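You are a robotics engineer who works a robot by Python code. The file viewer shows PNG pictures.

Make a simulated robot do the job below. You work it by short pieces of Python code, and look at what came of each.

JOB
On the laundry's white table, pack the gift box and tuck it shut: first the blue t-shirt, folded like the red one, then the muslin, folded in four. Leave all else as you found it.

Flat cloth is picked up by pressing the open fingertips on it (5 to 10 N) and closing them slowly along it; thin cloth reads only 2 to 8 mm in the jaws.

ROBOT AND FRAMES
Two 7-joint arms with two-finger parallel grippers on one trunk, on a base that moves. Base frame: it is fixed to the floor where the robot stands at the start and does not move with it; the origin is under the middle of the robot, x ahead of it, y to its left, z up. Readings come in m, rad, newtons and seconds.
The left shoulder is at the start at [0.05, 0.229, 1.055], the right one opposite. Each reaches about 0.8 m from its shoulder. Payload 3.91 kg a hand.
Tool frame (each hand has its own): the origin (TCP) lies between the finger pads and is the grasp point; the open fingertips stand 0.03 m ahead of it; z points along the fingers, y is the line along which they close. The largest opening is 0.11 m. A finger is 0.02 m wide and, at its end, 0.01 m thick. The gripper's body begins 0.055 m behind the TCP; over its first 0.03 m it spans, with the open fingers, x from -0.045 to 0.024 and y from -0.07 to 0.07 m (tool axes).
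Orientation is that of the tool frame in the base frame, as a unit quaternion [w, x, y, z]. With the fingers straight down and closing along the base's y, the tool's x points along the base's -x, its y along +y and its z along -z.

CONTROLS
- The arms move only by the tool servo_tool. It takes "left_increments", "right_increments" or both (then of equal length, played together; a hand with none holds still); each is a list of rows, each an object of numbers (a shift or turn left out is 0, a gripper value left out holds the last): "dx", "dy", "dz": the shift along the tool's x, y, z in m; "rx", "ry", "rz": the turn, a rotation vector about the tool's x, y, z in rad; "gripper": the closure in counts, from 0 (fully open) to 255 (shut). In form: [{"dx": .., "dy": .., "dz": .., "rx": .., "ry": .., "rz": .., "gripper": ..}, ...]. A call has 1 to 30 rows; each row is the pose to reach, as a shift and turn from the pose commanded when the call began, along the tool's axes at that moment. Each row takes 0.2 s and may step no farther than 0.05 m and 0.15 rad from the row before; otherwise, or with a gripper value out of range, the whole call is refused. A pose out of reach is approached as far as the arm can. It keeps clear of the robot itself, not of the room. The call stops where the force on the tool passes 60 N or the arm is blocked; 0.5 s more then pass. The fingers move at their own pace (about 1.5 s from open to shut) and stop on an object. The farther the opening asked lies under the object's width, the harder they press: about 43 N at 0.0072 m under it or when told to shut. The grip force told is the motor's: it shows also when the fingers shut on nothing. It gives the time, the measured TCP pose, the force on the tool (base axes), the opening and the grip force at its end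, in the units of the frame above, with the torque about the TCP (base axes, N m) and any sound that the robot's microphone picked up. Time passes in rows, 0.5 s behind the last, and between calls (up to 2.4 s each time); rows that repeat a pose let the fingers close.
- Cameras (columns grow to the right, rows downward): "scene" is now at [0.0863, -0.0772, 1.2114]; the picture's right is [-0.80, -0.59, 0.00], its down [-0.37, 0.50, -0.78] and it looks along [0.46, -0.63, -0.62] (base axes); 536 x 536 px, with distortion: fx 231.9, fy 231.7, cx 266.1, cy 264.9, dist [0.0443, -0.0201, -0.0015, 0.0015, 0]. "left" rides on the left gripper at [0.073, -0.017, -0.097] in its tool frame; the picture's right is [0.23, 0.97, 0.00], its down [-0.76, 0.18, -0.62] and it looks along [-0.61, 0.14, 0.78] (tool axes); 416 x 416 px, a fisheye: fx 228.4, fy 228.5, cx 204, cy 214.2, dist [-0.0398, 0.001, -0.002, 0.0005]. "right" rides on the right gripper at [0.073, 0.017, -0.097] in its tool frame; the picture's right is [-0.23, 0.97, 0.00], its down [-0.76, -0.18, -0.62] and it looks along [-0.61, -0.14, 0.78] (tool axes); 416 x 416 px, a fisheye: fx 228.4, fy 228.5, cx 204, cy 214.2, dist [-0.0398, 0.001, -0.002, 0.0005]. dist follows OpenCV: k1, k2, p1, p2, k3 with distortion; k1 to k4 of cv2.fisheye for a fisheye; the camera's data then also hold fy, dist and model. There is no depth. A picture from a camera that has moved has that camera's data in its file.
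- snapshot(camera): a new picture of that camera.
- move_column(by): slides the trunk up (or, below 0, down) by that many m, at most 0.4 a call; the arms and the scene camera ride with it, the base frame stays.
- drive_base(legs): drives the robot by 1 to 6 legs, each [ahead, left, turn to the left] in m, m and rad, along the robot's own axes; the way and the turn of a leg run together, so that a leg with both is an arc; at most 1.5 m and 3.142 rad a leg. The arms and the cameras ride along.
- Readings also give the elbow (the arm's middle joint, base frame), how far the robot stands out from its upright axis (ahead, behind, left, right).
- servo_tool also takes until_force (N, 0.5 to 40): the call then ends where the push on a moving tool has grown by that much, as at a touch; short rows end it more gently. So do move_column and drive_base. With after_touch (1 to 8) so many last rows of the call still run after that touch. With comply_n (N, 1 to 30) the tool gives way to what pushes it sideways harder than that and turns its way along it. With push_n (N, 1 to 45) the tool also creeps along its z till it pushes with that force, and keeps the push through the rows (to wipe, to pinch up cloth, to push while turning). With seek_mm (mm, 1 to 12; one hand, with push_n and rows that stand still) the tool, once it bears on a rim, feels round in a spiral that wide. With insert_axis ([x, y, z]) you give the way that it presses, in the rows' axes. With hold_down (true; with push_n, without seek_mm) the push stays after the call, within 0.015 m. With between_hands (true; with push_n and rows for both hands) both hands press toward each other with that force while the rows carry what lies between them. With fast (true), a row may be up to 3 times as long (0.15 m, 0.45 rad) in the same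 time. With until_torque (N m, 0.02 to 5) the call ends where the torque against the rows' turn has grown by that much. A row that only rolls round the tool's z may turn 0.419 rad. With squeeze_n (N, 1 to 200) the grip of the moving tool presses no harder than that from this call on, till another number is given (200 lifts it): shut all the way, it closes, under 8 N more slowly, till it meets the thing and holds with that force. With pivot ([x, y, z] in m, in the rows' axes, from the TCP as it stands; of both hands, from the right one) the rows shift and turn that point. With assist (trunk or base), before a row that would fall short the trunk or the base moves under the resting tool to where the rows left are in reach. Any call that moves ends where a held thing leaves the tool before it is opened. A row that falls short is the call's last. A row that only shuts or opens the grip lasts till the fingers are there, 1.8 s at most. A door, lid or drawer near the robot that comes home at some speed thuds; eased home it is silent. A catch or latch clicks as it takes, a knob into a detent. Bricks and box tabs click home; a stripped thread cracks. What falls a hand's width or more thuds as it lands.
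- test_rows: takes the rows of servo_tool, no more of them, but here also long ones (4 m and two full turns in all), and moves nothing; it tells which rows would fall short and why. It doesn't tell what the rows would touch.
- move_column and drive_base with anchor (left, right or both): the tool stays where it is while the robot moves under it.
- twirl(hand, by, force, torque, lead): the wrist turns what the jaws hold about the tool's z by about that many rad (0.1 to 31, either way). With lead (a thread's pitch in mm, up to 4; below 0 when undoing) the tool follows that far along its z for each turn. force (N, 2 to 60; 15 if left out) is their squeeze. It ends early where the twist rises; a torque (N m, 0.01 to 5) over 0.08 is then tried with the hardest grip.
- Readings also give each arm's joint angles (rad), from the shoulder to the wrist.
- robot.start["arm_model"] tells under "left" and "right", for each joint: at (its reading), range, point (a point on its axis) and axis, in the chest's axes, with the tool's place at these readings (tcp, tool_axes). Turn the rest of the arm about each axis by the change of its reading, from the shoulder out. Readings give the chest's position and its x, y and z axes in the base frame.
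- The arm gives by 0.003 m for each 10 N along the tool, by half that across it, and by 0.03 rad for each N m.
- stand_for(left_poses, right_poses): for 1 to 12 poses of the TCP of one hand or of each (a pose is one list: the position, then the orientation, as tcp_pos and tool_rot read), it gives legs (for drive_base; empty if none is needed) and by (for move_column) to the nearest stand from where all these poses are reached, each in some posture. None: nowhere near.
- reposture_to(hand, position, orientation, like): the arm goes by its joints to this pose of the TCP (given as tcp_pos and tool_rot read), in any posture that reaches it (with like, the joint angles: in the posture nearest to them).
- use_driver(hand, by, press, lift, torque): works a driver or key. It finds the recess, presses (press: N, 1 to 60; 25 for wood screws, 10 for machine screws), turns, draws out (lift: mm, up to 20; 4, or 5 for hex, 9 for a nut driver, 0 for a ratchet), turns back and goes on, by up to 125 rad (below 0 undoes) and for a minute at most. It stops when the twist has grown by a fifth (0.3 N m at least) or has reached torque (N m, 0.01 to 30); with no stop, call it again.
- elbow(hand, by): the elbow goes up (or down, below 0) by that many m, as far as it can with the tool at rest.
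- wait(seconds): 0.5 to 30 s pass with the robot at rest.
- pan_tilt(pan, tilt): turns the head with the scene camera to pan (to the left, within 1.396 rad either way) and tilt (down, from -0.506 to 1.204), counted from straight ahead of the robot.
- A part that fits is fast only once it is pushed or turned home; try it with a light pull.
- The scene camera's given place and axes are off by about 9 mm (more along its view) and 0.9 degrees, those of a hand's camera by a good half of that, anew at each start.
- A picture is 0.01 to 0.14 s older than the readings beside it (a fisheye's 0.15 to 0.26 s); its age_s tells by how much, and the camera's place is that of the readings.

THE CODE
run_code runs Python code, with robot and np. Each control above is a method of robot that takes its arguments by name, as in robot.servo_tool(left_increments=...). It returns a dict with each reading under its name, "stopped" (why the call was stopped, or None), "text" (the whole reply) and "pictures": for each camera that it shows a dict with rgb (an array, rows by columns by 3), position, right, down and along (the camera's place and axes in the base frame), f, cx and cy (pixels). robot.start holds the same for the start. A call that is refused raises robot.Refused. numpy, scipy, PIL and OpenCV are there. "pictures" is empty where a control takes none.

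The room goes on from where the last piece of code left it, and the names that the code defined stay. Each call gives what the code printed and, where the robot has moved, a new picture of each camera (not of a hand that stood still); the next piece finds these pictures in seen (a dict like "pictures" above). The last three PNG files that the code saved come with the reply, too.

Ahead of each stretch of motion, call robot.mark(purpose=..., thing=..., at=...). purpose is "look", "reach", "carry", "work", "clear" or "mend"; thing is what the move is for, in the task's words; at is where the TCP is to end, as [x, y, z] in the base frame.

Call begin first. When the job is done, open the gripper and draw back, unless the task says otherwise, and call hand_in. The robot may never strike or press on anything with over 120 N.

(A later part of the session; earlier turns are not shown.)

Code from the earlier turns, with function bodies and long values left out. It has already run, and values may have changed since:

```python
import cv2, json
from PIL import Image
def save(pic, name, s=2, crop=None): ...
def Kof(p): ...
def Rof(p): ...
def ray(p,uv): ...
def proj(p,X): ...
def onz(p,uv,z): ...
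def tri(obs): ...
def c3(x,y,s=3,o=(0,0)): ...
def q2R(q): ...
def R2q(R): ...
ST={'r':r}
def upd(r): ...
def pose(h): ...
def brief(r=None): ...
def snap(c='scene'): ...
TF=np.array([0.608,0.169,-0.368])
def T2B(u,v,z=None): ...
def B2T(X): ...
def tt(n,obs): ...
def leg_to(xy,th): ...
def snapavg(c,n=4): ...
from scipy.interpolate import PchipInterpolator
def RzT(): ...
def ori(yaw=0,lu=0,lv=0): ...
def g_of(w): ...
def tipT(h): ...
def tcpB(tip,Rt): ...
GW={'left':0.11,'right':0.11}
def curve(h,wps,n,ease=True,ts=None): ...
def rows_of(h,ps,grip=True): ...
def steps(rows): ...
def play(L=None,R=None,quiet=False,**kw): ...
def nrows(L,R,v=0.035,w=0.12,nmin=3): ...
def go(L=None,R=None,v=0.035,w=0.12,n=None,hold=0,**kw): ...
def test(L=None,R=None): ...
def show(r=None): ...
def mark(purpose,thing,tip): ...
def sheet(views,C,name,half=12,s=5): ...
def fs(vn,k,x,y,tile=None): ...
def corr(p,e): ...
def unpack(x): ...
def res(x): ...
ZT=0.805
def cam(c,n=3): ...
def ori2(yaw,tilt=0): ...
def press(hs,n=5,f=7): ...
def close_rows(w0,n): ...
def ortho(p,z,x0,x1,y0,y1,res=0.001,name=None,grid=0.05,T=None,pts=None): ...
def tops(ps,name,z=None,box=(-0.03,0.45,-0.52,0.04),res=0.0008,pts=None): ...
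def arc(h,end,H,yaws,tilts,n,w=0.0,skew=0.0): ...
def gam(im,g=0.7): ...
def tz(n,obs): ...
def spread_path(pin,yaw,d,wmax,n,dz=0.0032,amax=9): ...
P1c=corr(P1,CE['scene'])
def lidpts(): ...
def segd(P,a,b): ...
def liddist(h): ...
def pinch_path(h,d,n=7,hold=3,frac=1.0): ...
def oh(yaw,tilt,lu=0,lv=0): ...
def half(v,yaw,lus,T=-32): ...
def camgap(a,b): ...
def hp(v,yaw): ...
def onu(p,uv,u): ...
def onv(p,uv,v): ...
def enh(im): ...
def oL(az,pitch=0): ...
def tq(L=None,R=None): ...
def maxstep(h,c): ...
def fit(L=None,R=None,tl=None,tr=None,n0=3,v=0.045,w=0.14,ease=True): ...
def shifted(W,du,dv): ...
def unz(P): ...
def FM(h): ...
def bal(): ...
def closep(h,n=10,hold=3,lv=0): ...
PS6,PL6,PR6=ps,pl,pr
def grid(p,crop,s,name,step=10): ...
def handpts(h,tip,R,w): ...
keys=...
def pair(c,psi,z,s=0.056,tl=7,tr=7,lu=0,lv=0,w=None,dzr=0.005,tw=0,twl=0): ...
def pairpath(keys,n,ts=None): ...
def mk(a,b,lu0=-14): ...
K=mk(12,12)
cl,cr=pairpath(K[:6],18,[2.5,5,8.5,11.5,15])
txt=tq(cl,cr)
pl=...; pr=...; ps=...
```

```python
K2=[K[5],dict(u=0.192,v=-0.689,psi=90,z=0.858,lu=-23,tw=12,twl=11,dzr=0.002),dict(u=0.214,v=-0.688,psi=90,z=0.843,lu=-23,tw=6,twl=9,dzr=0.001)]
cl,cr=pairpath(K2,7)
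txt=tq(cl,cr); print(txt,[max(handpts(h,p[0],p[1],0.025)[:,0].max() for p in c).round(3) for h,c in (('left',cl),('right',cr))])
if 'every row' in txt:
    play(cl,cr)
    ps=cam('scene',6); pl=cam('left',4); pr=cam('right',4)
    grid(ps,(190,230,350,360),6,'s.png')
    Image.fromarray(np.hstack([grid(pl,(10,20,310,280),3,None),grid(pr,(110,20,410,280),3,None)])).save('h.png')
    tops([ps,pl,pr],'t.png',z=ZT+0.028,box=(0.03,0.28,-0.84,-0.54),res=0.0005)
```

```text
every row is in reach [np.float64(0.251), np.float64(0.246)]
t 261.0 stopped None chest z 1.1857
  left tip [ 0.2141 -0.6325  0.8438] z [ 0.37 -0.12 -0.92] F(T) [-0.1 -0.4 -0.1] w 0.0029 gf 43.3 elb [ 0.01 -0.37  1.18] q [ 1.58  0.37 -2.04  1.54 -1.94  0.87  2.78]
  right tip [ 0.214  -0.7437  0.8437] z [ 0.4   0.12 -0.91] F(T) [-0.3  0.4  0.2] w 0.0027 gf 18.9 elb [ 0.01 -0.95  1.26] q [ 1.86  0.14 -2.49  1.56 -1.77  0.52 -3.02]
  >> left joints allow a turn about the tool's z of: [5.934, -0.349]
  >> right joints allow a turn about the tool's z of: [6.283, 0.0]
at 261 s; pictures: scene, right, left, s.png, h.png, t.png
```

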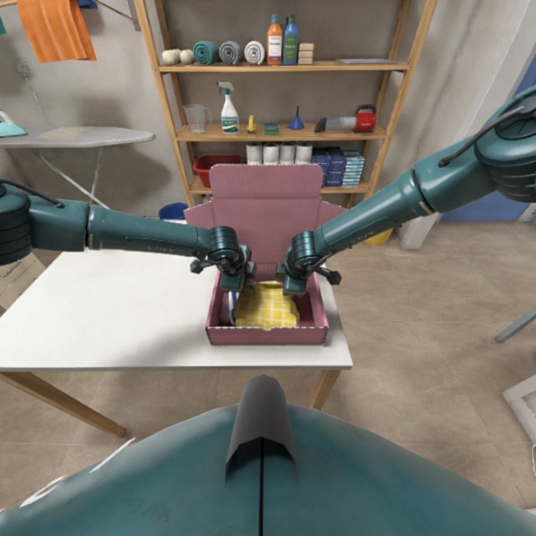

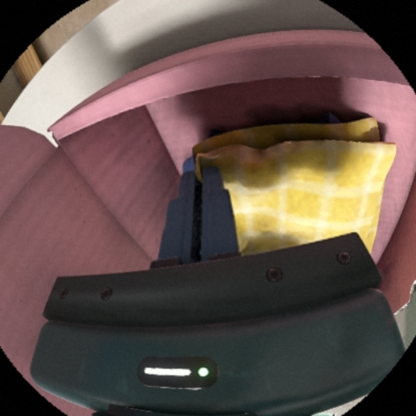

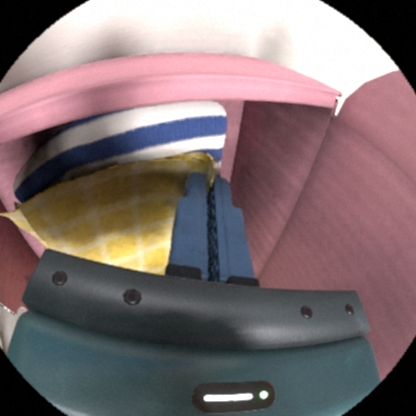

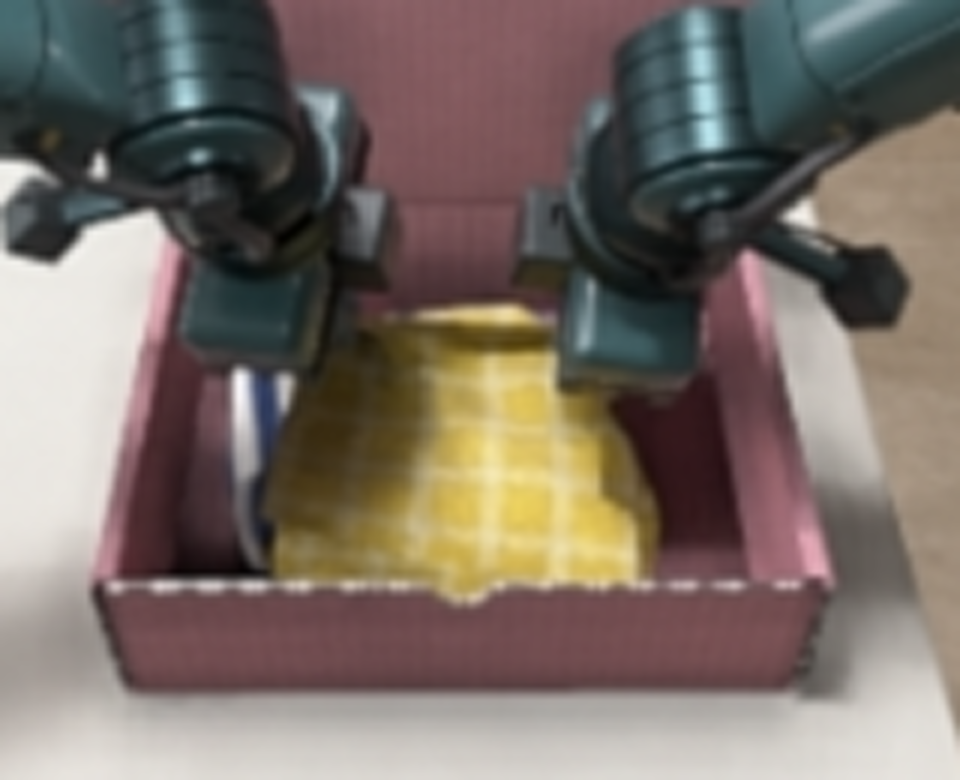

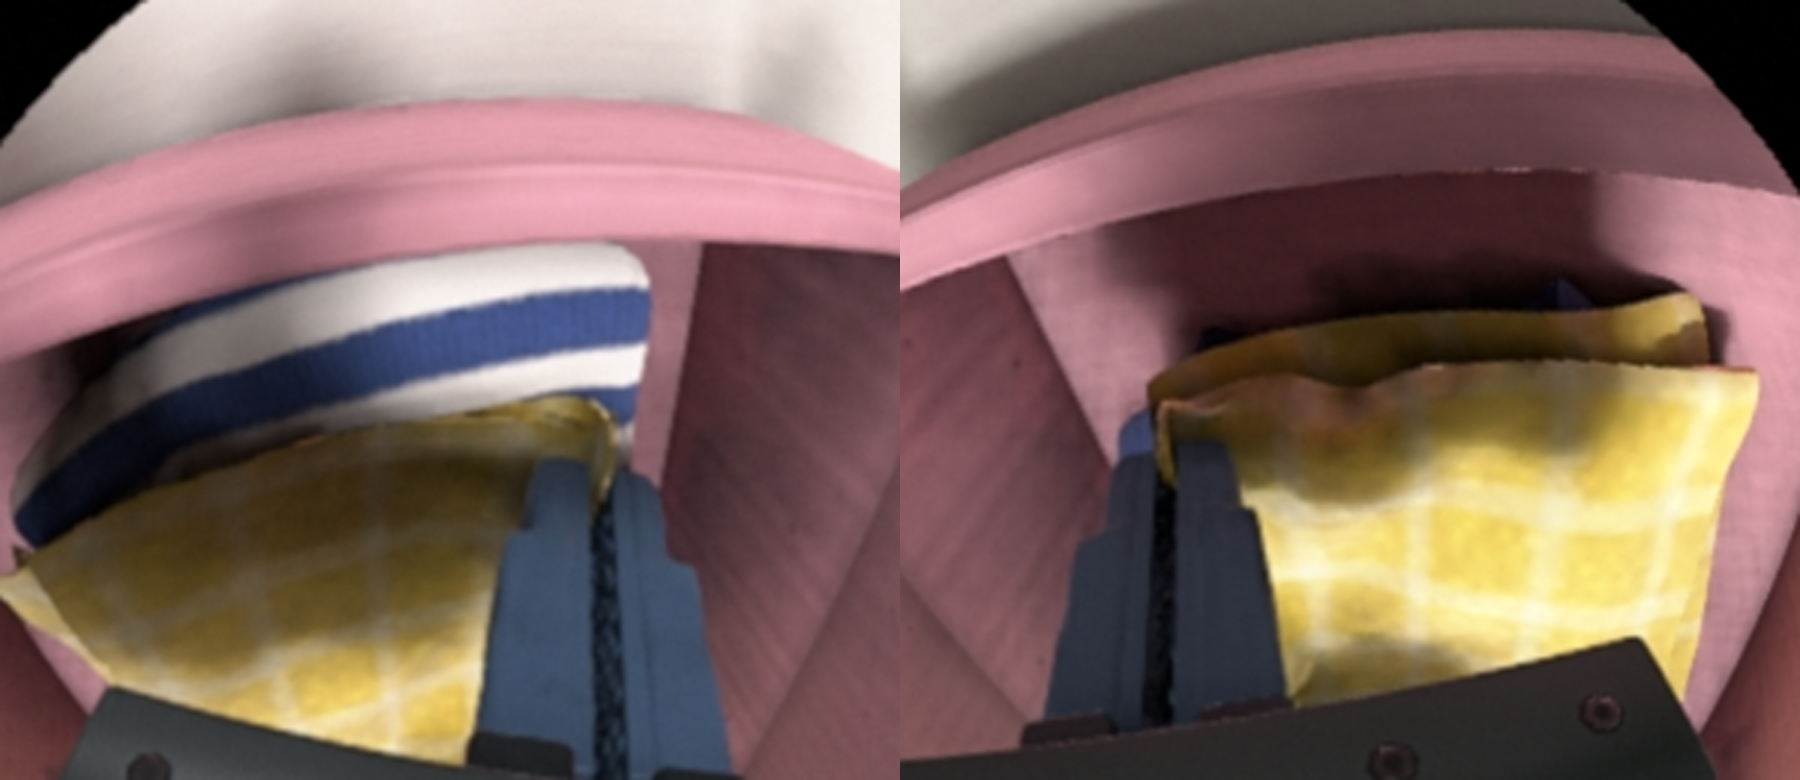

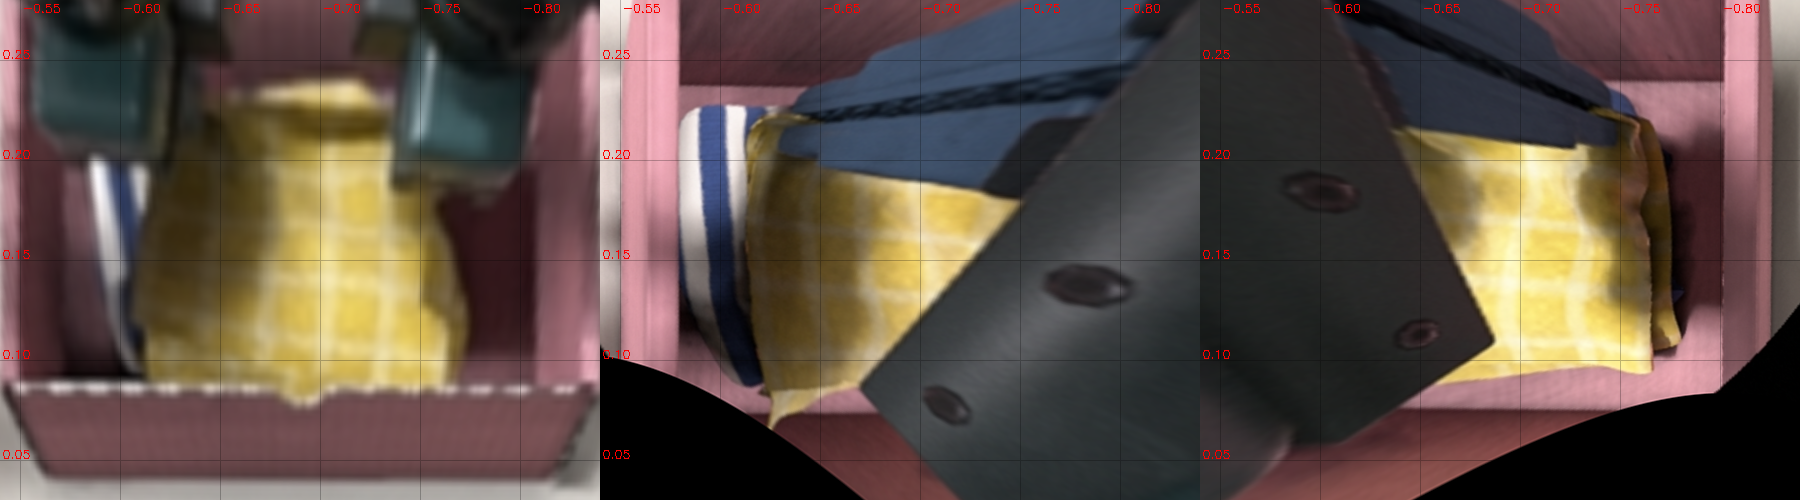

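```python
K3=[dict(u=0.214,v=-0.688,psi=90,z=0.843,lu=-23,tw=6,twl=9,dzr=0.001),dict(u=0.220,v=-0.688,psi=90,z=0.845,lu=-28,tw=8,twl=11,dzr=0.001),
    dict(u=0.221,v=-0.688,psi=90,z=0.872,lu=-28,tw=10,twl=13,dzr=0.001),dict(u=0.185,v=-0.688,psi=90,z=0.925,lu=-20,tw=30,twl=25,s=0.075,dzr=0.001)]
cl,cr=pairpath(K3,13,[4,7.5,13])
ws=[0.007,0.013,0.019,0.024]+[0.024]*9
cl=[(p[0],p[1],w) for p,w in zip(cl,ws)]; cr=[(p[0],p[1],w) for p,w in zip(cr,ws)]
txt=tq(cl,cr); print(txt,[max(handpts(h,p[0],p[1],p[2])[:,0].max() for p in c).round(3) for h,c in (('left',cl),('right',cr))])
if 'every row' in txt:
    mark('clear','muslin',cl[-1][0])
    play(cl,cr)
    ps=cam('scene',6); pl=cam('left',4); pr=cam('right',4)
    grid(ps,(190,230,350,360),6,'s.png')
    Image.fromarray(np.hstack([grid(pl,(40,20,340,280),3,None),grid(pr,(80,20,380,280),3,None)])).save('h.png')
    tops([ps,pl,pr],'t.png',z=ZT+0.028,box=(0.03,0.28,-0.84,-0.54),res=0.0005)
```

```text
every row is in reach [np.float64(0.25), np.float64(0.245)]
t 264.3 stopped None chest z 1.186
  left tip [ 0.184  -0.6131  0.9239] z [ 0.29 -0.11 -0.95] F(T) [ 0.4  0.1 -0.2] w 0.0239 gf 0.2 elb [-0.01 -0.33  1.22] q [ 1.73  0.49 -1.94  1.72 -1.74  1.05  2.42]
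  right tip [ 0.1843 -0.763   0.9257] z [ 0.4   0.11 -0.91] F(T) [0.  0.2 0.1] w 0.0238 gf 0.1 elb [-0.01 -1.01  1.29] q [ 1.97  0.37 -2.28  1.8  -1.77  0.78 -2.67]
  >> left joints allow a turn about the tool's z of: [5.411, -0.524]
  >> right joints allow a turn about the tool's z of: [5.934, -0.349]
at 264 s; pictures: scene, right, left, s.png, h.png, t.png
```

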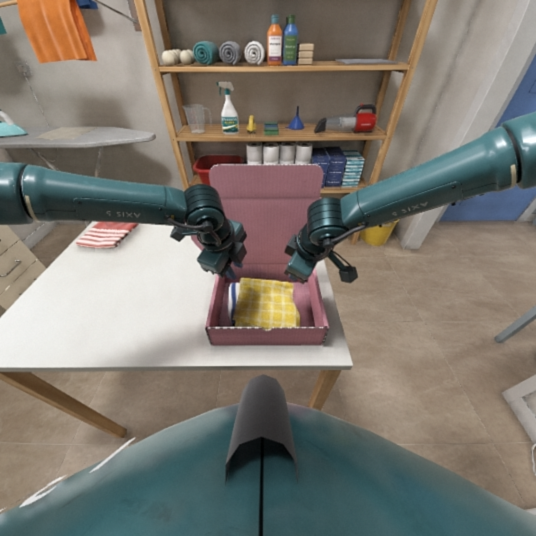

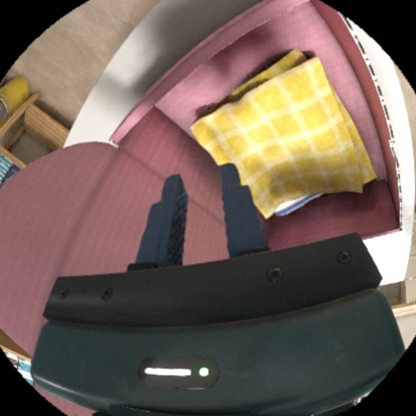

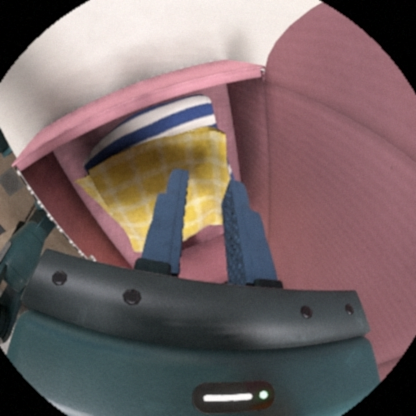

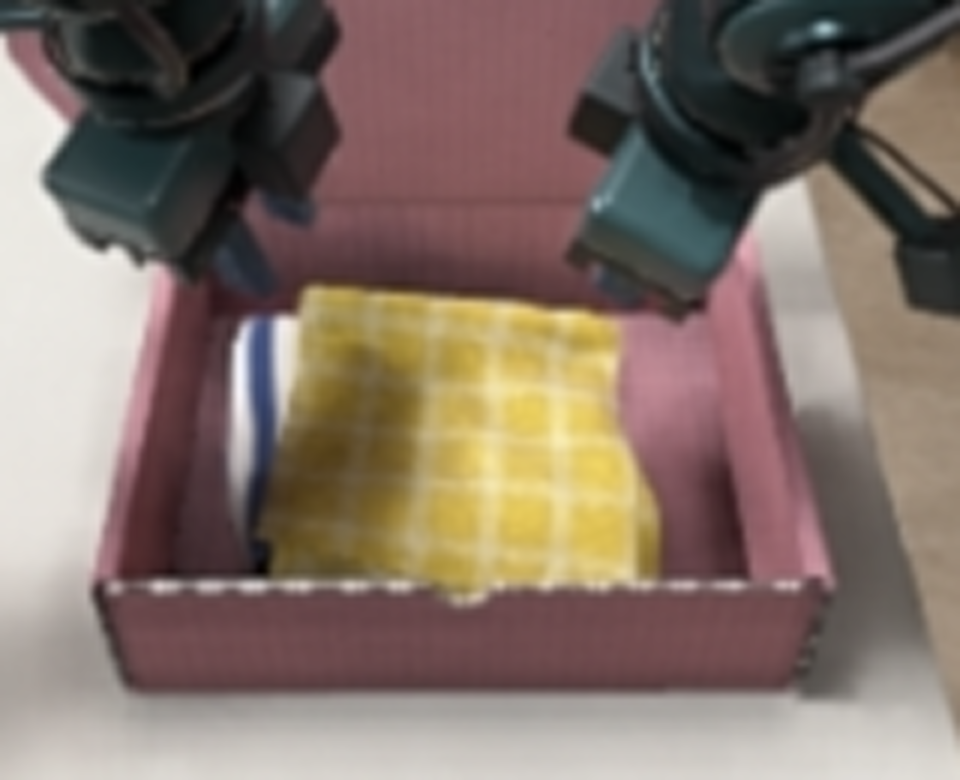

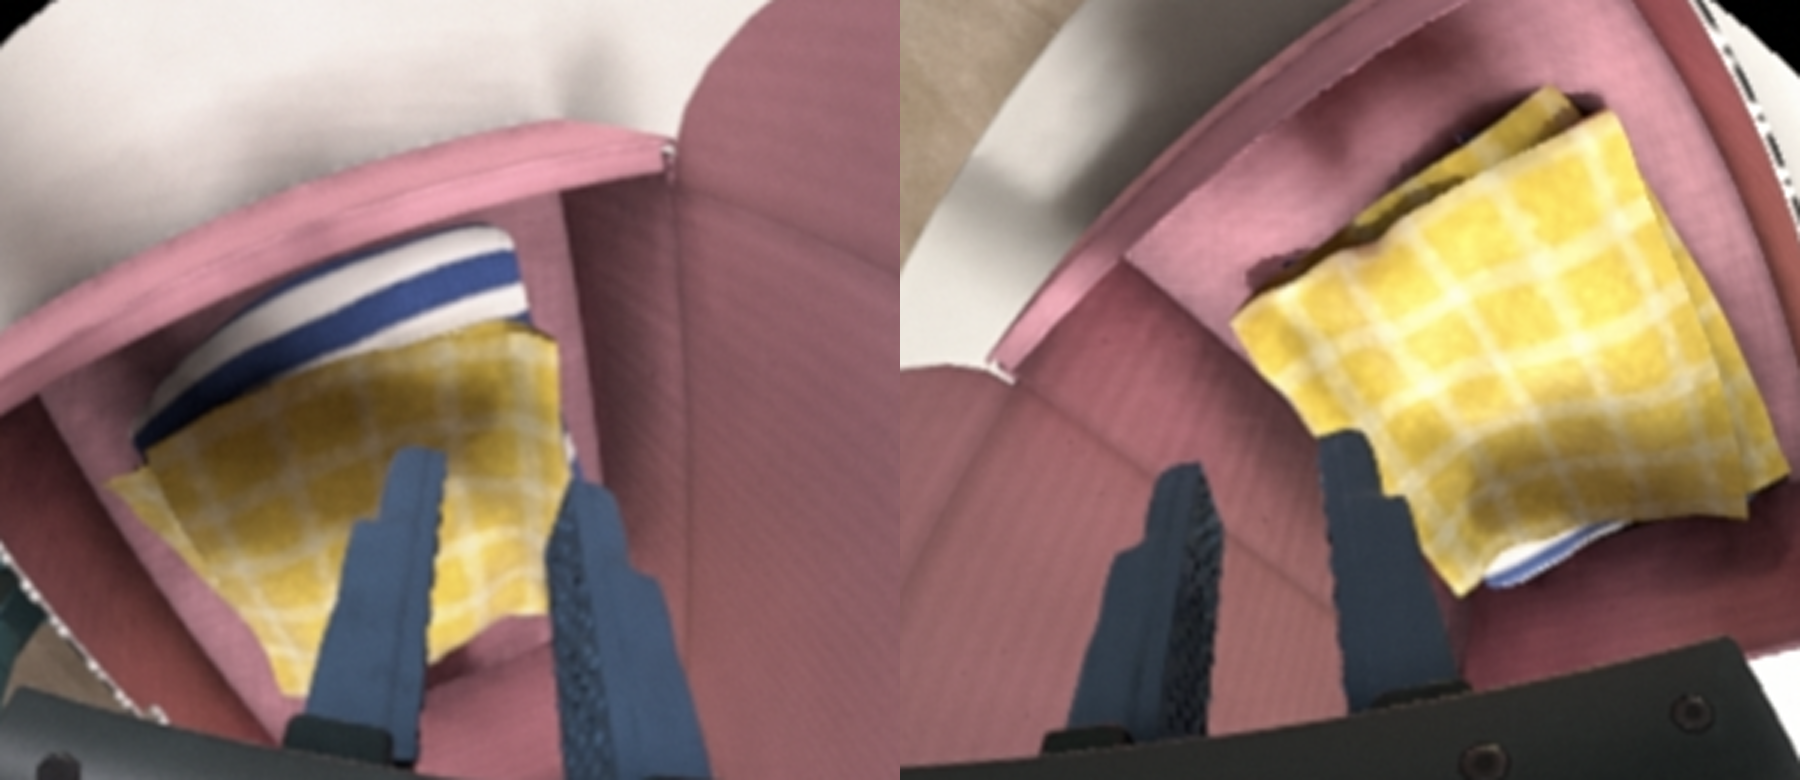

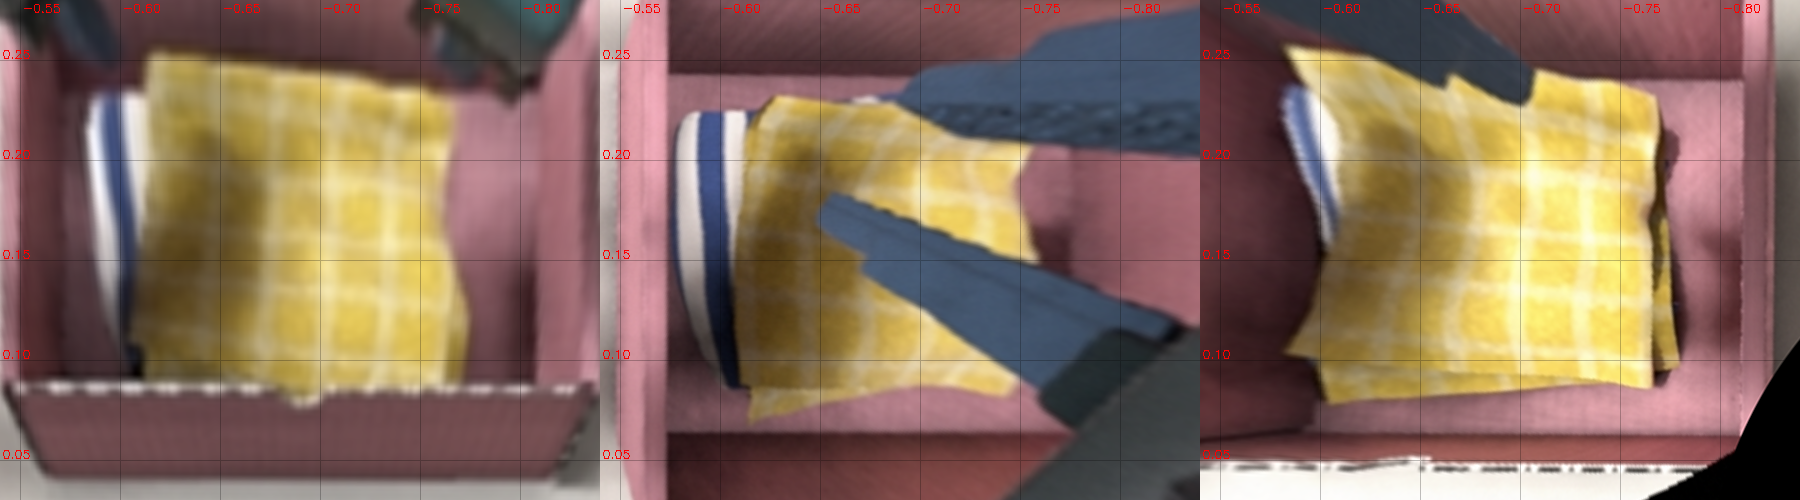

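```python
def plane(p,O,ex,ey,xr,yr,res=0.0006,step=0.05,pts=None):
    "picture of the plane O+x*ex+y*ey (table frame), x to the right, y up"
    xs=np.arange(xr[0],xr[1],res); ys=np.arange(yr[1],yr[0],-res); X,Y=np.meshgrid(xs,ys)
    T=np.array(O)+X[...,None]*np.array(ex)+Y[...,None]*np.array(ey); T=T.reshape(-1,3)
    c,s=np.cos(TF[2]),np.sin(TF[2]); Bq=np.c_[TF[0]+c*T[:,0]-s*T[:,1],TF[1]+s*T[:,0]+c*T[:,1],T[:,2]]
    q=np.array(proj(p,Bq)).reshape(X.shape+(2,)).astype(np.float32)
    d=Bq-p['position']; ok=((d@p['along'])/np.linalg.norm(d,axis=1)>0.3).reshape(X.shape)
    im=cv2.remap(p['rgb'],q[...,0],q[...,1],cv2.INTER_CUBIC); im[~ok]=0
    ov=im.copy()
    for x in np.arange(np.ceil(xr[0]/step)*step,xr[1],step):
        i=int((x-xr[0])/res); cv2.line(ov,(i,0),(i,im.shape[0]),(0,0,0),1)
    for y in np.arange(np.ceil(yr[0]/step)*step,yr[1],step):
        j=int((yr[1]-y)/res); cv2.line(ov,(0,j),(im.shape[1],j),(0,0,0),1)
    im=cv2.addWeighted(im,0.7,ov,0.3,0)
    for x in np.arange(np.ceil(xr[0]/step)*step,xr[1],step): cv2.putText(im,'%.2f'%x,(int((x-xr[0])/res)+2,12),0,0.4,(255,0,0),1)
    for y in np.arange(np.ceil(yr[0]/step)*step,yr[1],step): cv2.putText(im,'%.2f'%y,(2,int((yr[1]-y)/res)-2),0,0.4,(255,0,0),1)
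    return im
ps=cam('scene',10); pl=cam('left',6); pr=cam('right',6); PS7,PL7,PR7=ps,pl,pr
fr=lambda p,u=0.256: plane(p,(u,0,ZT),(0,-1,0),(0,0,1),(0.46,0.92),(0.0,0.38),0.0008)
Image.fromarray(np.vstack([np.hstack([fr(ps),fr(PL6),fr(PR6)]),np.hstack([fr(P1c),fr(pl),fr(pr)])])).save('t.png')
```

```text
at 264 s; pictures: t.png
```

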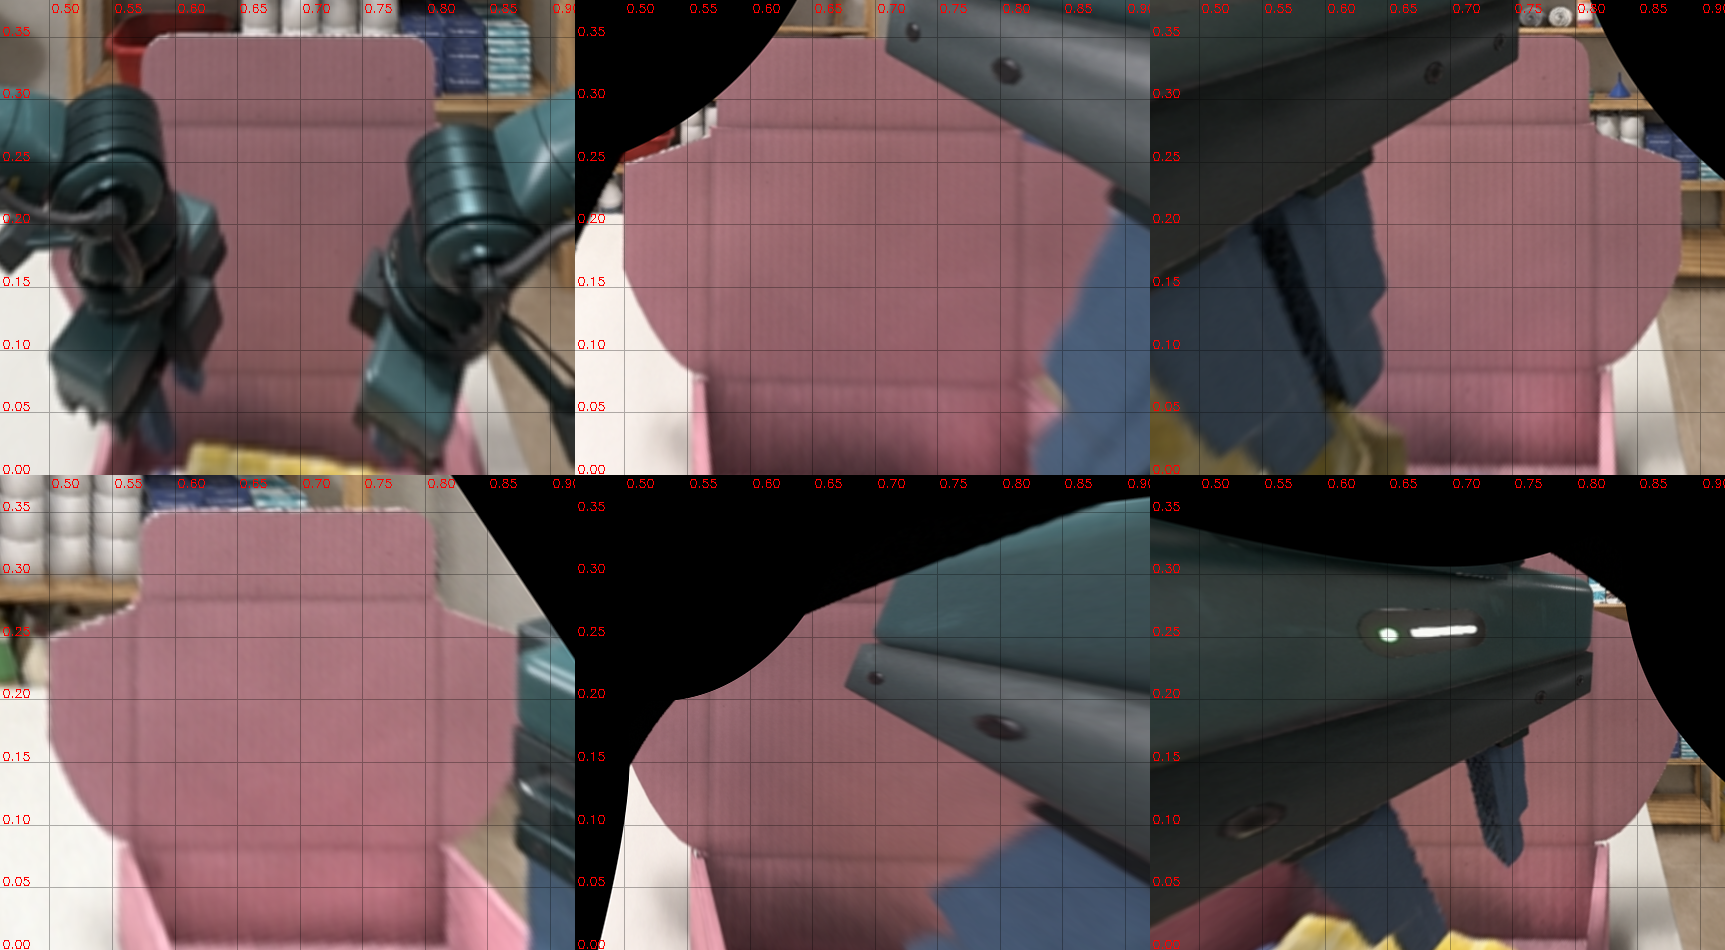

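```python
BX=dict(uh=0.2565,hh=0.080,vl=-0.568,vr=-0.814,L=0.199)
def lidax(th):
    t=np.radians(th); return np.array([-np.sin(t),0,np.cos(t)]),np.array([-np.cos(t),0,-np.sin(t)])   # along lid, inward normal
def flap(h,th,ph,s=0.127,d=0.050,al=48,back=0.0,w=None,off=(0,0,0)):
    "fingertip pose on a dust flap; camera on the side of the lid's free end"
    es,en=lidax(th); sg=1 if h=='left' else -1; p=np.radians(ph); a=np.radians(al)
    ed=np.cos(p)*np.array([0,sg,0])+np.sin(p)*en
    O=np.array([BX['uh'],BX['vl' if h=='left' else 'vr'],ZT+BX['hh']])
    z=-(np.sin(a)*es+np.cos(a)*ed); x=np.cos(a)*es-np.sin(a)*ed; y=np.cross(z,x)
    return (O+s*es+d*ed-back*z+np.array(off),np.c_[x,y,z],w)
print(flap('left',0,0)[1].round(2),ori2(90,-42).round(2))
def mirror(W): 
    M=np.diag([1,-1,1.]); return [(np.array([w[0][0],-1.382-w[0][1],w[0][2]]),M@w[1]@np.diag([1,-1,1.]),w[2]) for w in W]
LA=[(np.array([0.15,-0.565,0.985]),oh(195,0,-12,8),0.025),(np.array([0.18,-0.475,1.05]),oh(135,-20,-5,15),0.025),(np.array([0.245,-0.462,1.066]),ori2(96,-40),0.025),flap('left',0,0,back=0.05,w=0.025)]
RA=[(np.array([0.15,-0.817,0.985]),oh(5,0,-12,-8),0.025)]+mirror([(np.array([0.18,-0.475,1.05]),oh(135,-20,-5,15),0.025),(np.array([0.245,-0.462,1.066]),ori2(96,-40),0.025)])+[flap('right',0,0,back=0.05,w=0.025)]
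RA[1]=(RA[1][0],oh(-50,-20,-5,-15),0.025)
print(mirror([flap('left',0,0)])[0][1].round(2),flap('right',0,0)[1].round(2))
FL=[flap('left',0,p) for p in (0,35,70,100)]+[flap('left',t,p) for t,p in ((24,98),(48,92))]
FR=[flap('right',0,p) for p in (0,35,70,100)]+[flap('right',t,p) for t,p in ((24,98),(48,92))]
print(tq(LA+FL,RA+FR))
```

```text
[[-0.   -1.   -0.  ]
 [-0.74  0.   -0.67]
 [ 0.67  0.   -0.74]] [[-0.   -1.   -0.  ]
 [-0.74  0.   -0.67]
 [ 0.67  0.   -0.74]]
[[ 0.    1.    0.  ]
 [ 0.74  0.    0.67]
 [ 0.67  0.   -0.74]] [[-0.    1.   -0.  ]
 [ 0.74  0.    0.67]
 [ 0.67  0.   -0.74]]
left hand would fall short: row 10 (row 10: joint 3, 5 at its end (1 is at the shoulder); short by 0.044 m and 0.279 rad; another posture of the arm reaches the last pose; with assist the robot looks for a place from which the rows are in reach)
right hand would fall short: row 6, 10 (row 6: joint 7 at its end (1 is at the shoulder); short by 0.026 m and 3.508 rad; another posture of the arm reaches the last pose; with assist the robot looks for a place from which the rows are in reach)
at 264 s; pictures: scene
```

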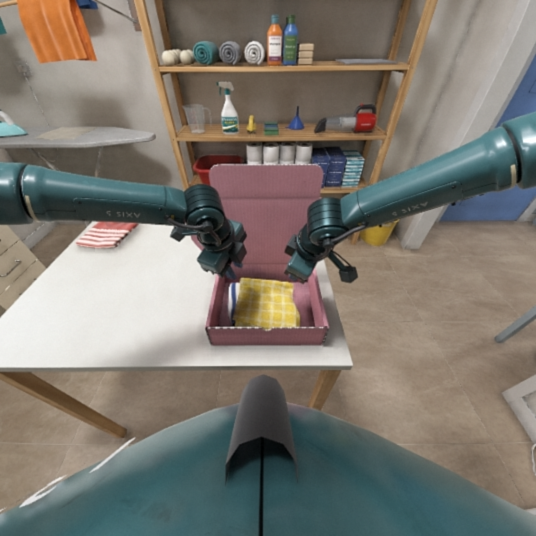

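```python
def unwrap(rows):
    prev=np.zeros(3)
    for r in rows:
        rv=np.array([r['rx'],r['ry'],r['rz']]); n=np.linalg.norm(rv)
        if n>1e-6:
            alt=rv-2*np.pi*rv/n
            if np.linalg.norm(alt-prev)<np.linalg.norm(rv-prev): rv=alt
        r['rx'],r['ry'],r['rz']=[float(x) for x in rv]; prev=rv
    return rows
def tq(L=None,R=None,d=(0,0,0)):
    a={}
    for h,W in (('left',L),('right',R)):
        if W: a[h+'_increments']=unwrap(rows_of(h,[(np.array(w[0])-d,w[1],None) for w in W],False))
    return robot.test_rows(**a)['text']
import re
def short(t): return re.sub(r'\(1 is at the shoulder\)|; with assist[^)]*|hand would fall short','',t)[:330].replace('\n',' | ')
for du in (0,-0.04,0.03):
    for dz in (0.09,0,-0.08,-0.16):
        print(du,dz,short(tq(LA+FL,RA+FR,(du,0,dz))))
```

```text
0 0.09 left : row 10 (row 10: joint 3, 5 at its end ; short by 0.067 m and 0.419 rad; another posture of the arm reaches the last pose) | right : row 10 (row 10: joint 3, 5 at its end ; short by 0.069 m and 0.803 rad; another posture of the arm reaches the last pose)
0 0 left : row 10 (row 10: joint 3, 5 at its end ; short by 0.043 m and 0.279 rad; another posture of the arm reaches the last pose) | right : row 10 (row 10: joint 3, 5 at its end ; short by 0.047 m and 0.506 rad; another posture of the arm reaches the last pose)
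0 -0.08 left : row 10 (row 10: joint 3, 5 at its end ; short by 0.021 m and 0.14 rad; another posture of the arm reaches the last pose) | right : row 10 (row 10: joint 3, 5 at its end ; short by 0.026 m and 0.314 rad; another posture of the arm reaches the last pose)
0 -0.16 every row is in reach
-0.04 0.09 left : row 10 (row 10: joint 3, 5 at its end ; short by 0.065 m and 0.419 rad; another posture of the arm reaches the last pose) | right : row 10 (row 10: joint 3, 5 at its end ; short by 0.068 m and 0.803 rad; another posture of the arm reaches the last pose)
-0.04 0 left : row 10 (row 10: joint 3, 5 at its end ; short by 0.046 m and 0.297 rad; another posture of the arm reaches the last pose) | right : row 10 (row 10: joint 3, 5 at its end ; short by 0.048 m and 0.524 rad; another posture of the arm reaches the last pose)
-0.04 -0.08 left : row 10 (row 10: joint 3, 5 at its end ; short by 0.025 m and 0.157 rad; another posture of the arm reaches the last pose) | right : row 10 (row 10: joint 3, 5 at its end ; short by 0.03 m and 0.332 rad; another posture of the arm reaches the last pose)
-0.04 -0.16 left : row 4, 10 (row 4: joint 4 at its end ; short by 0.027 m and 0.105 rad; another posture of the arm reaches the last pose) | right : row 4, 10 (row 4: the arm is stretched; short by 0.031 m and 0.105 rad; another posture of the arm reaches the last pose)
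0.03 0.09 left : row 10 (row 10: joint 3, 5 at its end ; short by 0.066 m and 0.419 rad; another posture of the arm reaches the last pose) | right : row 10 (row 10: joint 3, 5 at its end ; short by 0.069 m and 0.803 rad; another posture of the arm reaches the last pose)
0.03 0 left : row 10 (row 10: joint 3, 5 at its end ; short by 0.041 m and 0.262 rad; another posture of the arm reaches the last pose) | right : row 10 (row 10: joint 3, 5 at its end ; short by 0.046 m and 0.506 rad; another posture of the arm reaches the last pose)
0.03 -0.08 left : row 10 (row 10: joint 3, 5 at its end ; short by 0.017 m and 0.105 rad; another posture of the arm reaches the last pose) | right : row 10 (row 10: joint 3, 5 at its end ; short by 0.022 m and 0.209 rad; another posture of the arm reaches the last pose)
0.03 -0.16 left : row 10 (row 10: joint 4 at its end ; short by 0.035 m and 0.227 rad; the last pose is in reach with the trunk moved by 0.05 m) | right : row 10 (row 10: joint 4 at its end ; short by 0.04 m and 0.471 rad; the last pose is in reach with the trunk moved by 0.05 m)
at 264 s; pictures: scene
```

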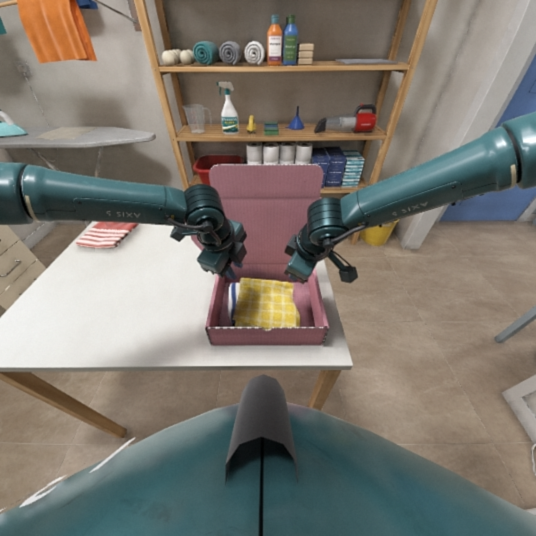

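```python
from matplotlib.path import Path as MPath
```

```text
Traceback (most recent call last):
  File "code112", line 1, in <module>
    from matplotlib.path import Path as MPath
ModuleNotFoundError: No module named 'matplotlib'
at 264 s; pictures: none, as the robot has not moved
```

```python
DF=np.array([(0.004,0),(0.008,0.018),(0.02,0.036),(0.045,0.053),(0.07,0.064),(0.09,0.068),(0.17,0.068),(0.19,0)])
def boxcloud(th=0,pl_=0,pr_=0,pf=0,parts=('lid','l','r','f','walls')):
    es,en=lidax(th); P=[]; H=lambda v:np.array([BX['uh'],v,ZT+BX['hh']])
    if 'lid' in parts:
        for s in np.linspace(0,0.199,21):
            for v in np.linspace(BX['vl'],BX['vr'],25): P.append(H(v)+s*es)
    for k,sg,ph,v in (('l',1,pl_,BX['vl']),('r',-1,pr_,BX['vr'])):
        if k in parts:
            ed=np.cos(np.radians(ph))*np.array([0,sg,0])+np.sin(np.radians(ph))*en
            for s in np.linspace(0.004,0.19,32):
                for f in np.linspace(0,1,9): P.append(H(v)+s*es+f*np.interp(s,DF[:,0],DF[:,1])*ed)
    if 'f' in parts:
        ef=np.cos(np.radians(pf))*es+np.sin(np.radians(pf))*en
        for d in np.linspace(0,0.071,9):
            for v in np.linspace(-0.573,-0.809,25): P.append(H(v)+0.199*es+d*ef)
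    if 'walls' in parts:
        for hh in np.linspace(0,0.079,9):
            for u in np.linspace(0.053,0.257,21):
                for v in (-0.554,-0.566,-0.816,-0.828): P.append((u,v,ZT+hh))
            for v in np.linspace(-0.554,-0.828,28): P.append((0.053,v,ZT+hh)); P.append((0.258,v,ZT+hh))
    return np.array(P)
def handboxes(h,w):
    cy=0.017 if h=='right' else -0.017; B={}
    for sy,n in ((1,'f+'),(-1,'f-')):
        a,b=sorted((sy*w/2,sy*(w/2+0.011))); B[n+'tip']=((-0.01,0.01),(a,b),(-0.029,0))
        a,b=sorted((sy*w/2,sy*(w/2+0.022))); B[n]=((-0.011,0.011),(a,b),(-0.085,-0.029))
    B['body']=((-0.045,0.024),(-0.07,0.07),(-0.135,-0.085)); B['cam']=((0.055,0.096),(cy-0.02,cy+0.02),(-0.16,-0.105)); B['wrist']=((-0.05,0.05),(-0.05,0.05),(-0.27,-0.135))
    return B
def clear(h,p,P,skip=()):
    Q=(P-np.array(p[0]))@p[1]; best=(9,'')
    for k,b in handboxes(h,p[2] if p[2] is not None else GW[h]).items():
        if any(k.startswith(s) for s in skip): continue
        b=np.array(b); dd=np.maximum(np.maximum(b[:,0]-Q,Q-b[:,1]),0); m=np.linalg.norm(dd,axis=1).min()
        if m<best[0]: best=(round(float(m),4),k)
    return best
cl,cr=fit(LA,RA,w=0.146)
P=boxcloud()
print(min(clear('left',p,P) for p in cl),min(clear('right',p,P) for p in cr))
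txt=tq(cl[:30],cr[:30]); print(txt)
print(tq(LA+[flap('left',0,p) for p in (0,45,90,130)],RA+[flap('right',0,p) for p in (0,25,50,70)]))
print(tq(LA+[flap('left',0,p) for p in (0,25,50,70)],RA+[flap('right',0,p) for p in (0,45,90,130)]))
```

```text
rows 27
(0.0156, 'f+tip') (0.0156, 'f+tip')
every row is in reach
every row is in reach
every row is in reach
at 264 s; pictures: scene
```

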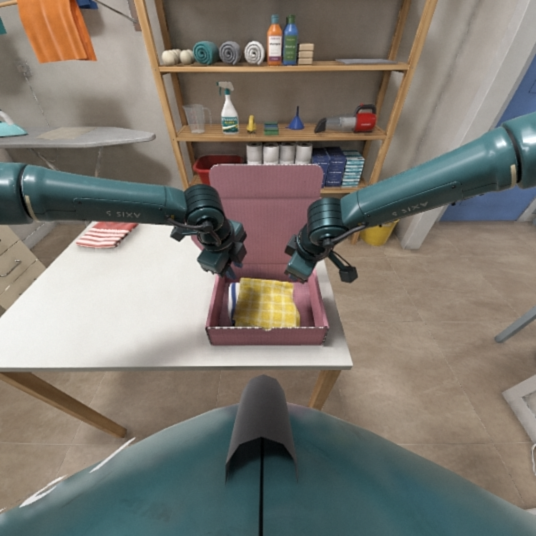

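```python
mark('reach','gift box',cl[-1][0])
play(cl,cr)
ps=cam('scene',6); pl=cam('left',4); pr=cam('right',4)
def overlay(p,P,s=2,col=(0,255,0)):
    im=cv2.resize(p['rgb'],None,fx=s,fy=s,interpolation=cv2.INTER_CUBIC)
    Bq=np.array([T2B(*x) for x in P]); d=Bq-p['position']; ok=(d@p['along'])/np.linalg.norm(d,axis=1)>0.3
    for q in proj(p,Bq[ok]): cv2.circle(im,(int((q[0]+0.5)*s),int((q[1]+0.5)*s)),1,col,-1)
    return im
def outline(th=0,pl_=0,pr_=0,pf=0):
    es,en=lidax(th); P=[]; H=lambda v:np.array([BX['uh'],v,ZT+BX['hh']])
    for sg,ph,v in ((1,pl_,BX['vl']),(-1,pr_,BX['vr'])):
        ed=np.cos(np.radians(ph))*np.array([0,sg,0])+np.sin(np.radians(ph))*en
        for s in np.linspace(0,0.199,21): P.append(H(v)+s*es)
        for i in range(len(DF)-1):
            for f in np.linspace(0,1,max(2,int(np.linalg.norm(DF[i+1]-DF[i])/0.008)+1)):
                q=DF[i]+f*(DF[i+1]-DF[i]); P.append(H(v)+q[0]*es+q[1]*ed)
    ef=np.cos(np.radians(pf))*es+np.sin(np.radians(pf))*en
    for v in np.linspace(-0.573,-0.809,25): P.append(H(v)+0.199*es); P.append(H(v)+0.199*es+0.071*ef)
    for v in (-0.573,-0.809):
        for d in np.linspace(0,0.071,8): P.append(H(v)+0.199*es+d*ef)
    for v in np.linspace(-0.554,-0.828,28): P.append((BX['uh']-0.2035,v,ZT+0.079))
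    return np.array(P)
Image.fromarray(np.hstack([overlay(p,outline()) for p in (pl,pr)])).save('h.png')
```

```text
t 270.3 stopped None chest z 1.1867
  left tip [ 0.2564 -0.4845  1.0502] z [ 0.   -0.67 -0.75] F(T) [0.7 0.3 0. ] w 0.0239 gf 0.1 elb [-0.04 -0.27  1.2 ] q [ 1.61  0.7  -1.54  0.98 -0.88  1.43 -1.32]
  right tip [ 0.2568 -0.8969  1.05  ] z [-0.    0.67 -0.74] F(T) [-0.   0.1  0.1] w 0.0238 gf 0.2 elb [-0.04 -1.09  1.24] q [ 1.83  0.66 -2.04  0.96 -0.48  1.32 -1.49]
  >> left joints allow a turn about the tool's z of: [1.745, -4.712]
  >> right joints allow a turn about the tool's z of: [4.712, -1.571]
at 270 s; pictures: scene, right, left, h.png
```

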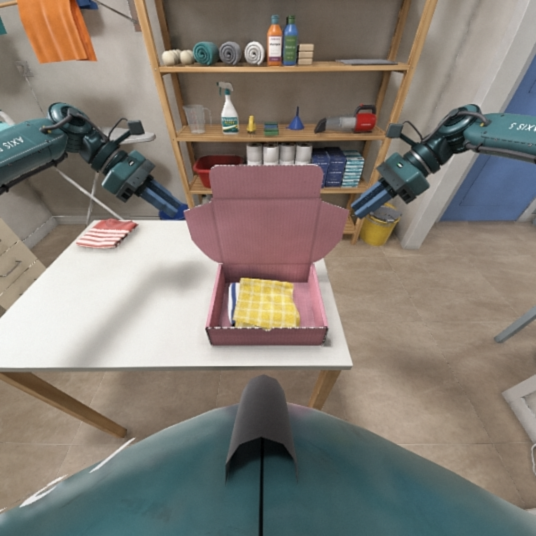

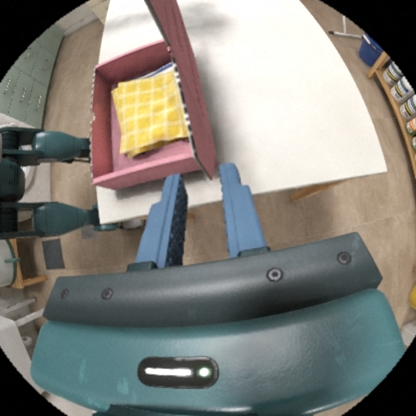

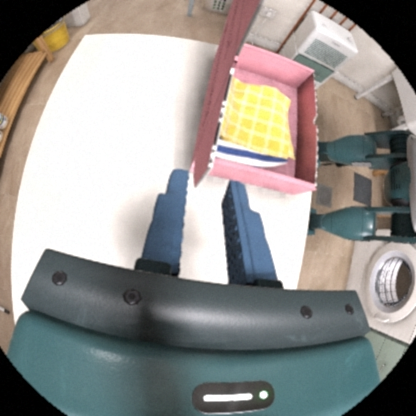

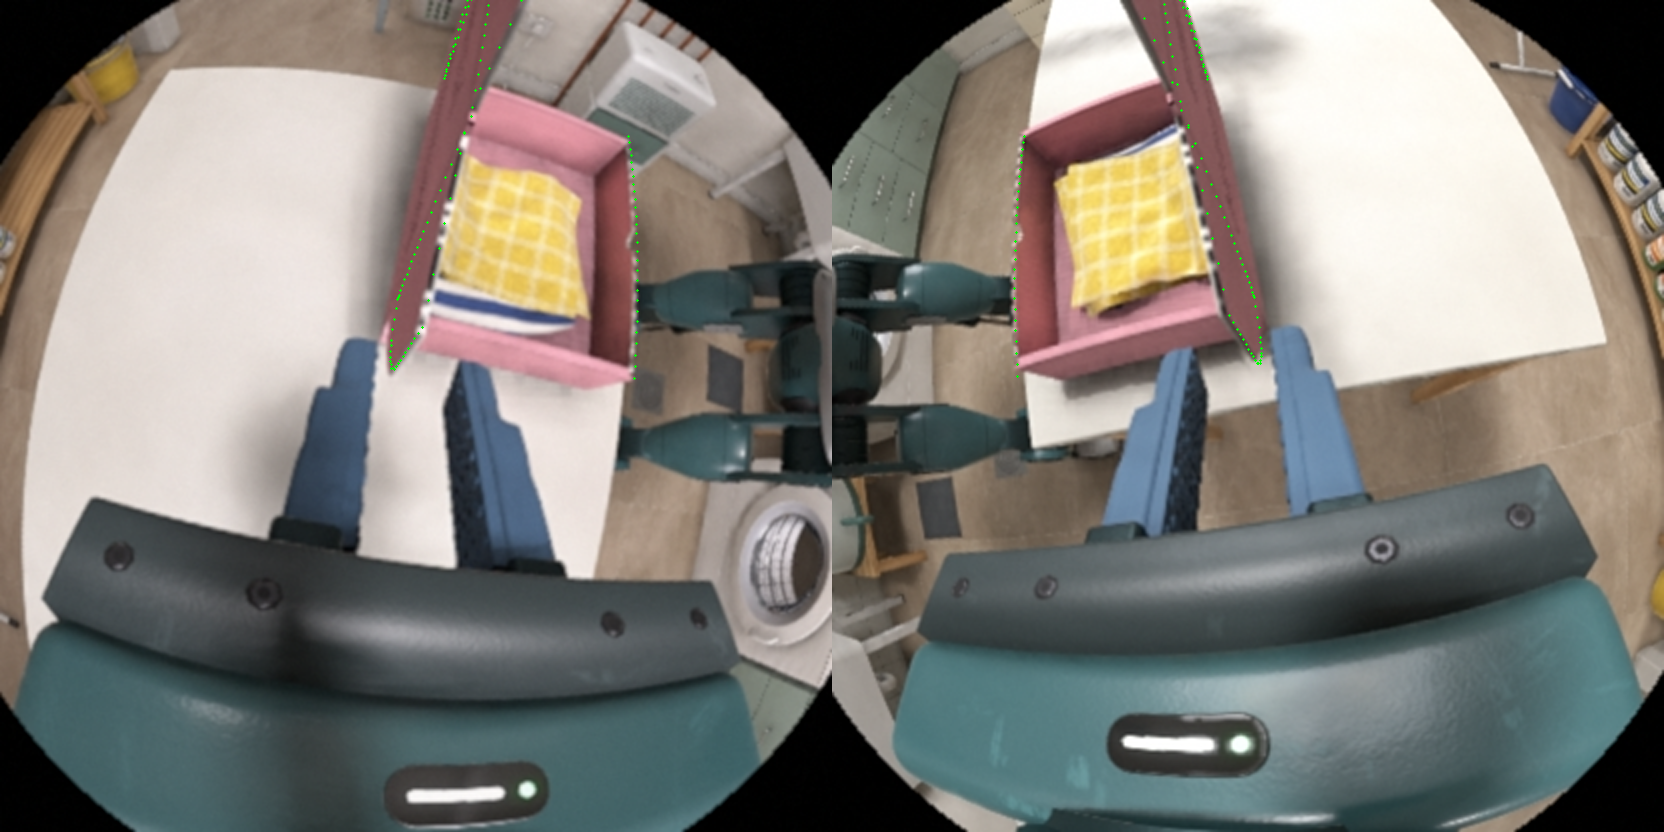

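```python
pl=cam('left',8); pr=cam('right',8); ps=cam('scene',8); PL8,PR8,PS8=pl,pr,ps
ims=[]
for h,p in (('left',pl),('right',pr)):
    t,R=tipT(h); w=ST['r'][h+'_width']
    F=[t+R@np.array([0.01,sy*w/2,-z]) for sy in (-1,1) for z in np.linspace(0,0.05,8)]
    im=overlay(p,np.vstack([outline(),F]),5); ims.append(im[0:1150,700:1400])
Image.fromarray(np.hstack(ims)).save('h.png')
Image.fromarray(plane(ps,(0.255,0,ZT),(0,-1,0),(0,0,1),(0.42,0.96),(0.0,0.38),0.0005)).save('t.png')
```

```text
at 270 s; pictures: h.png, t.png
```

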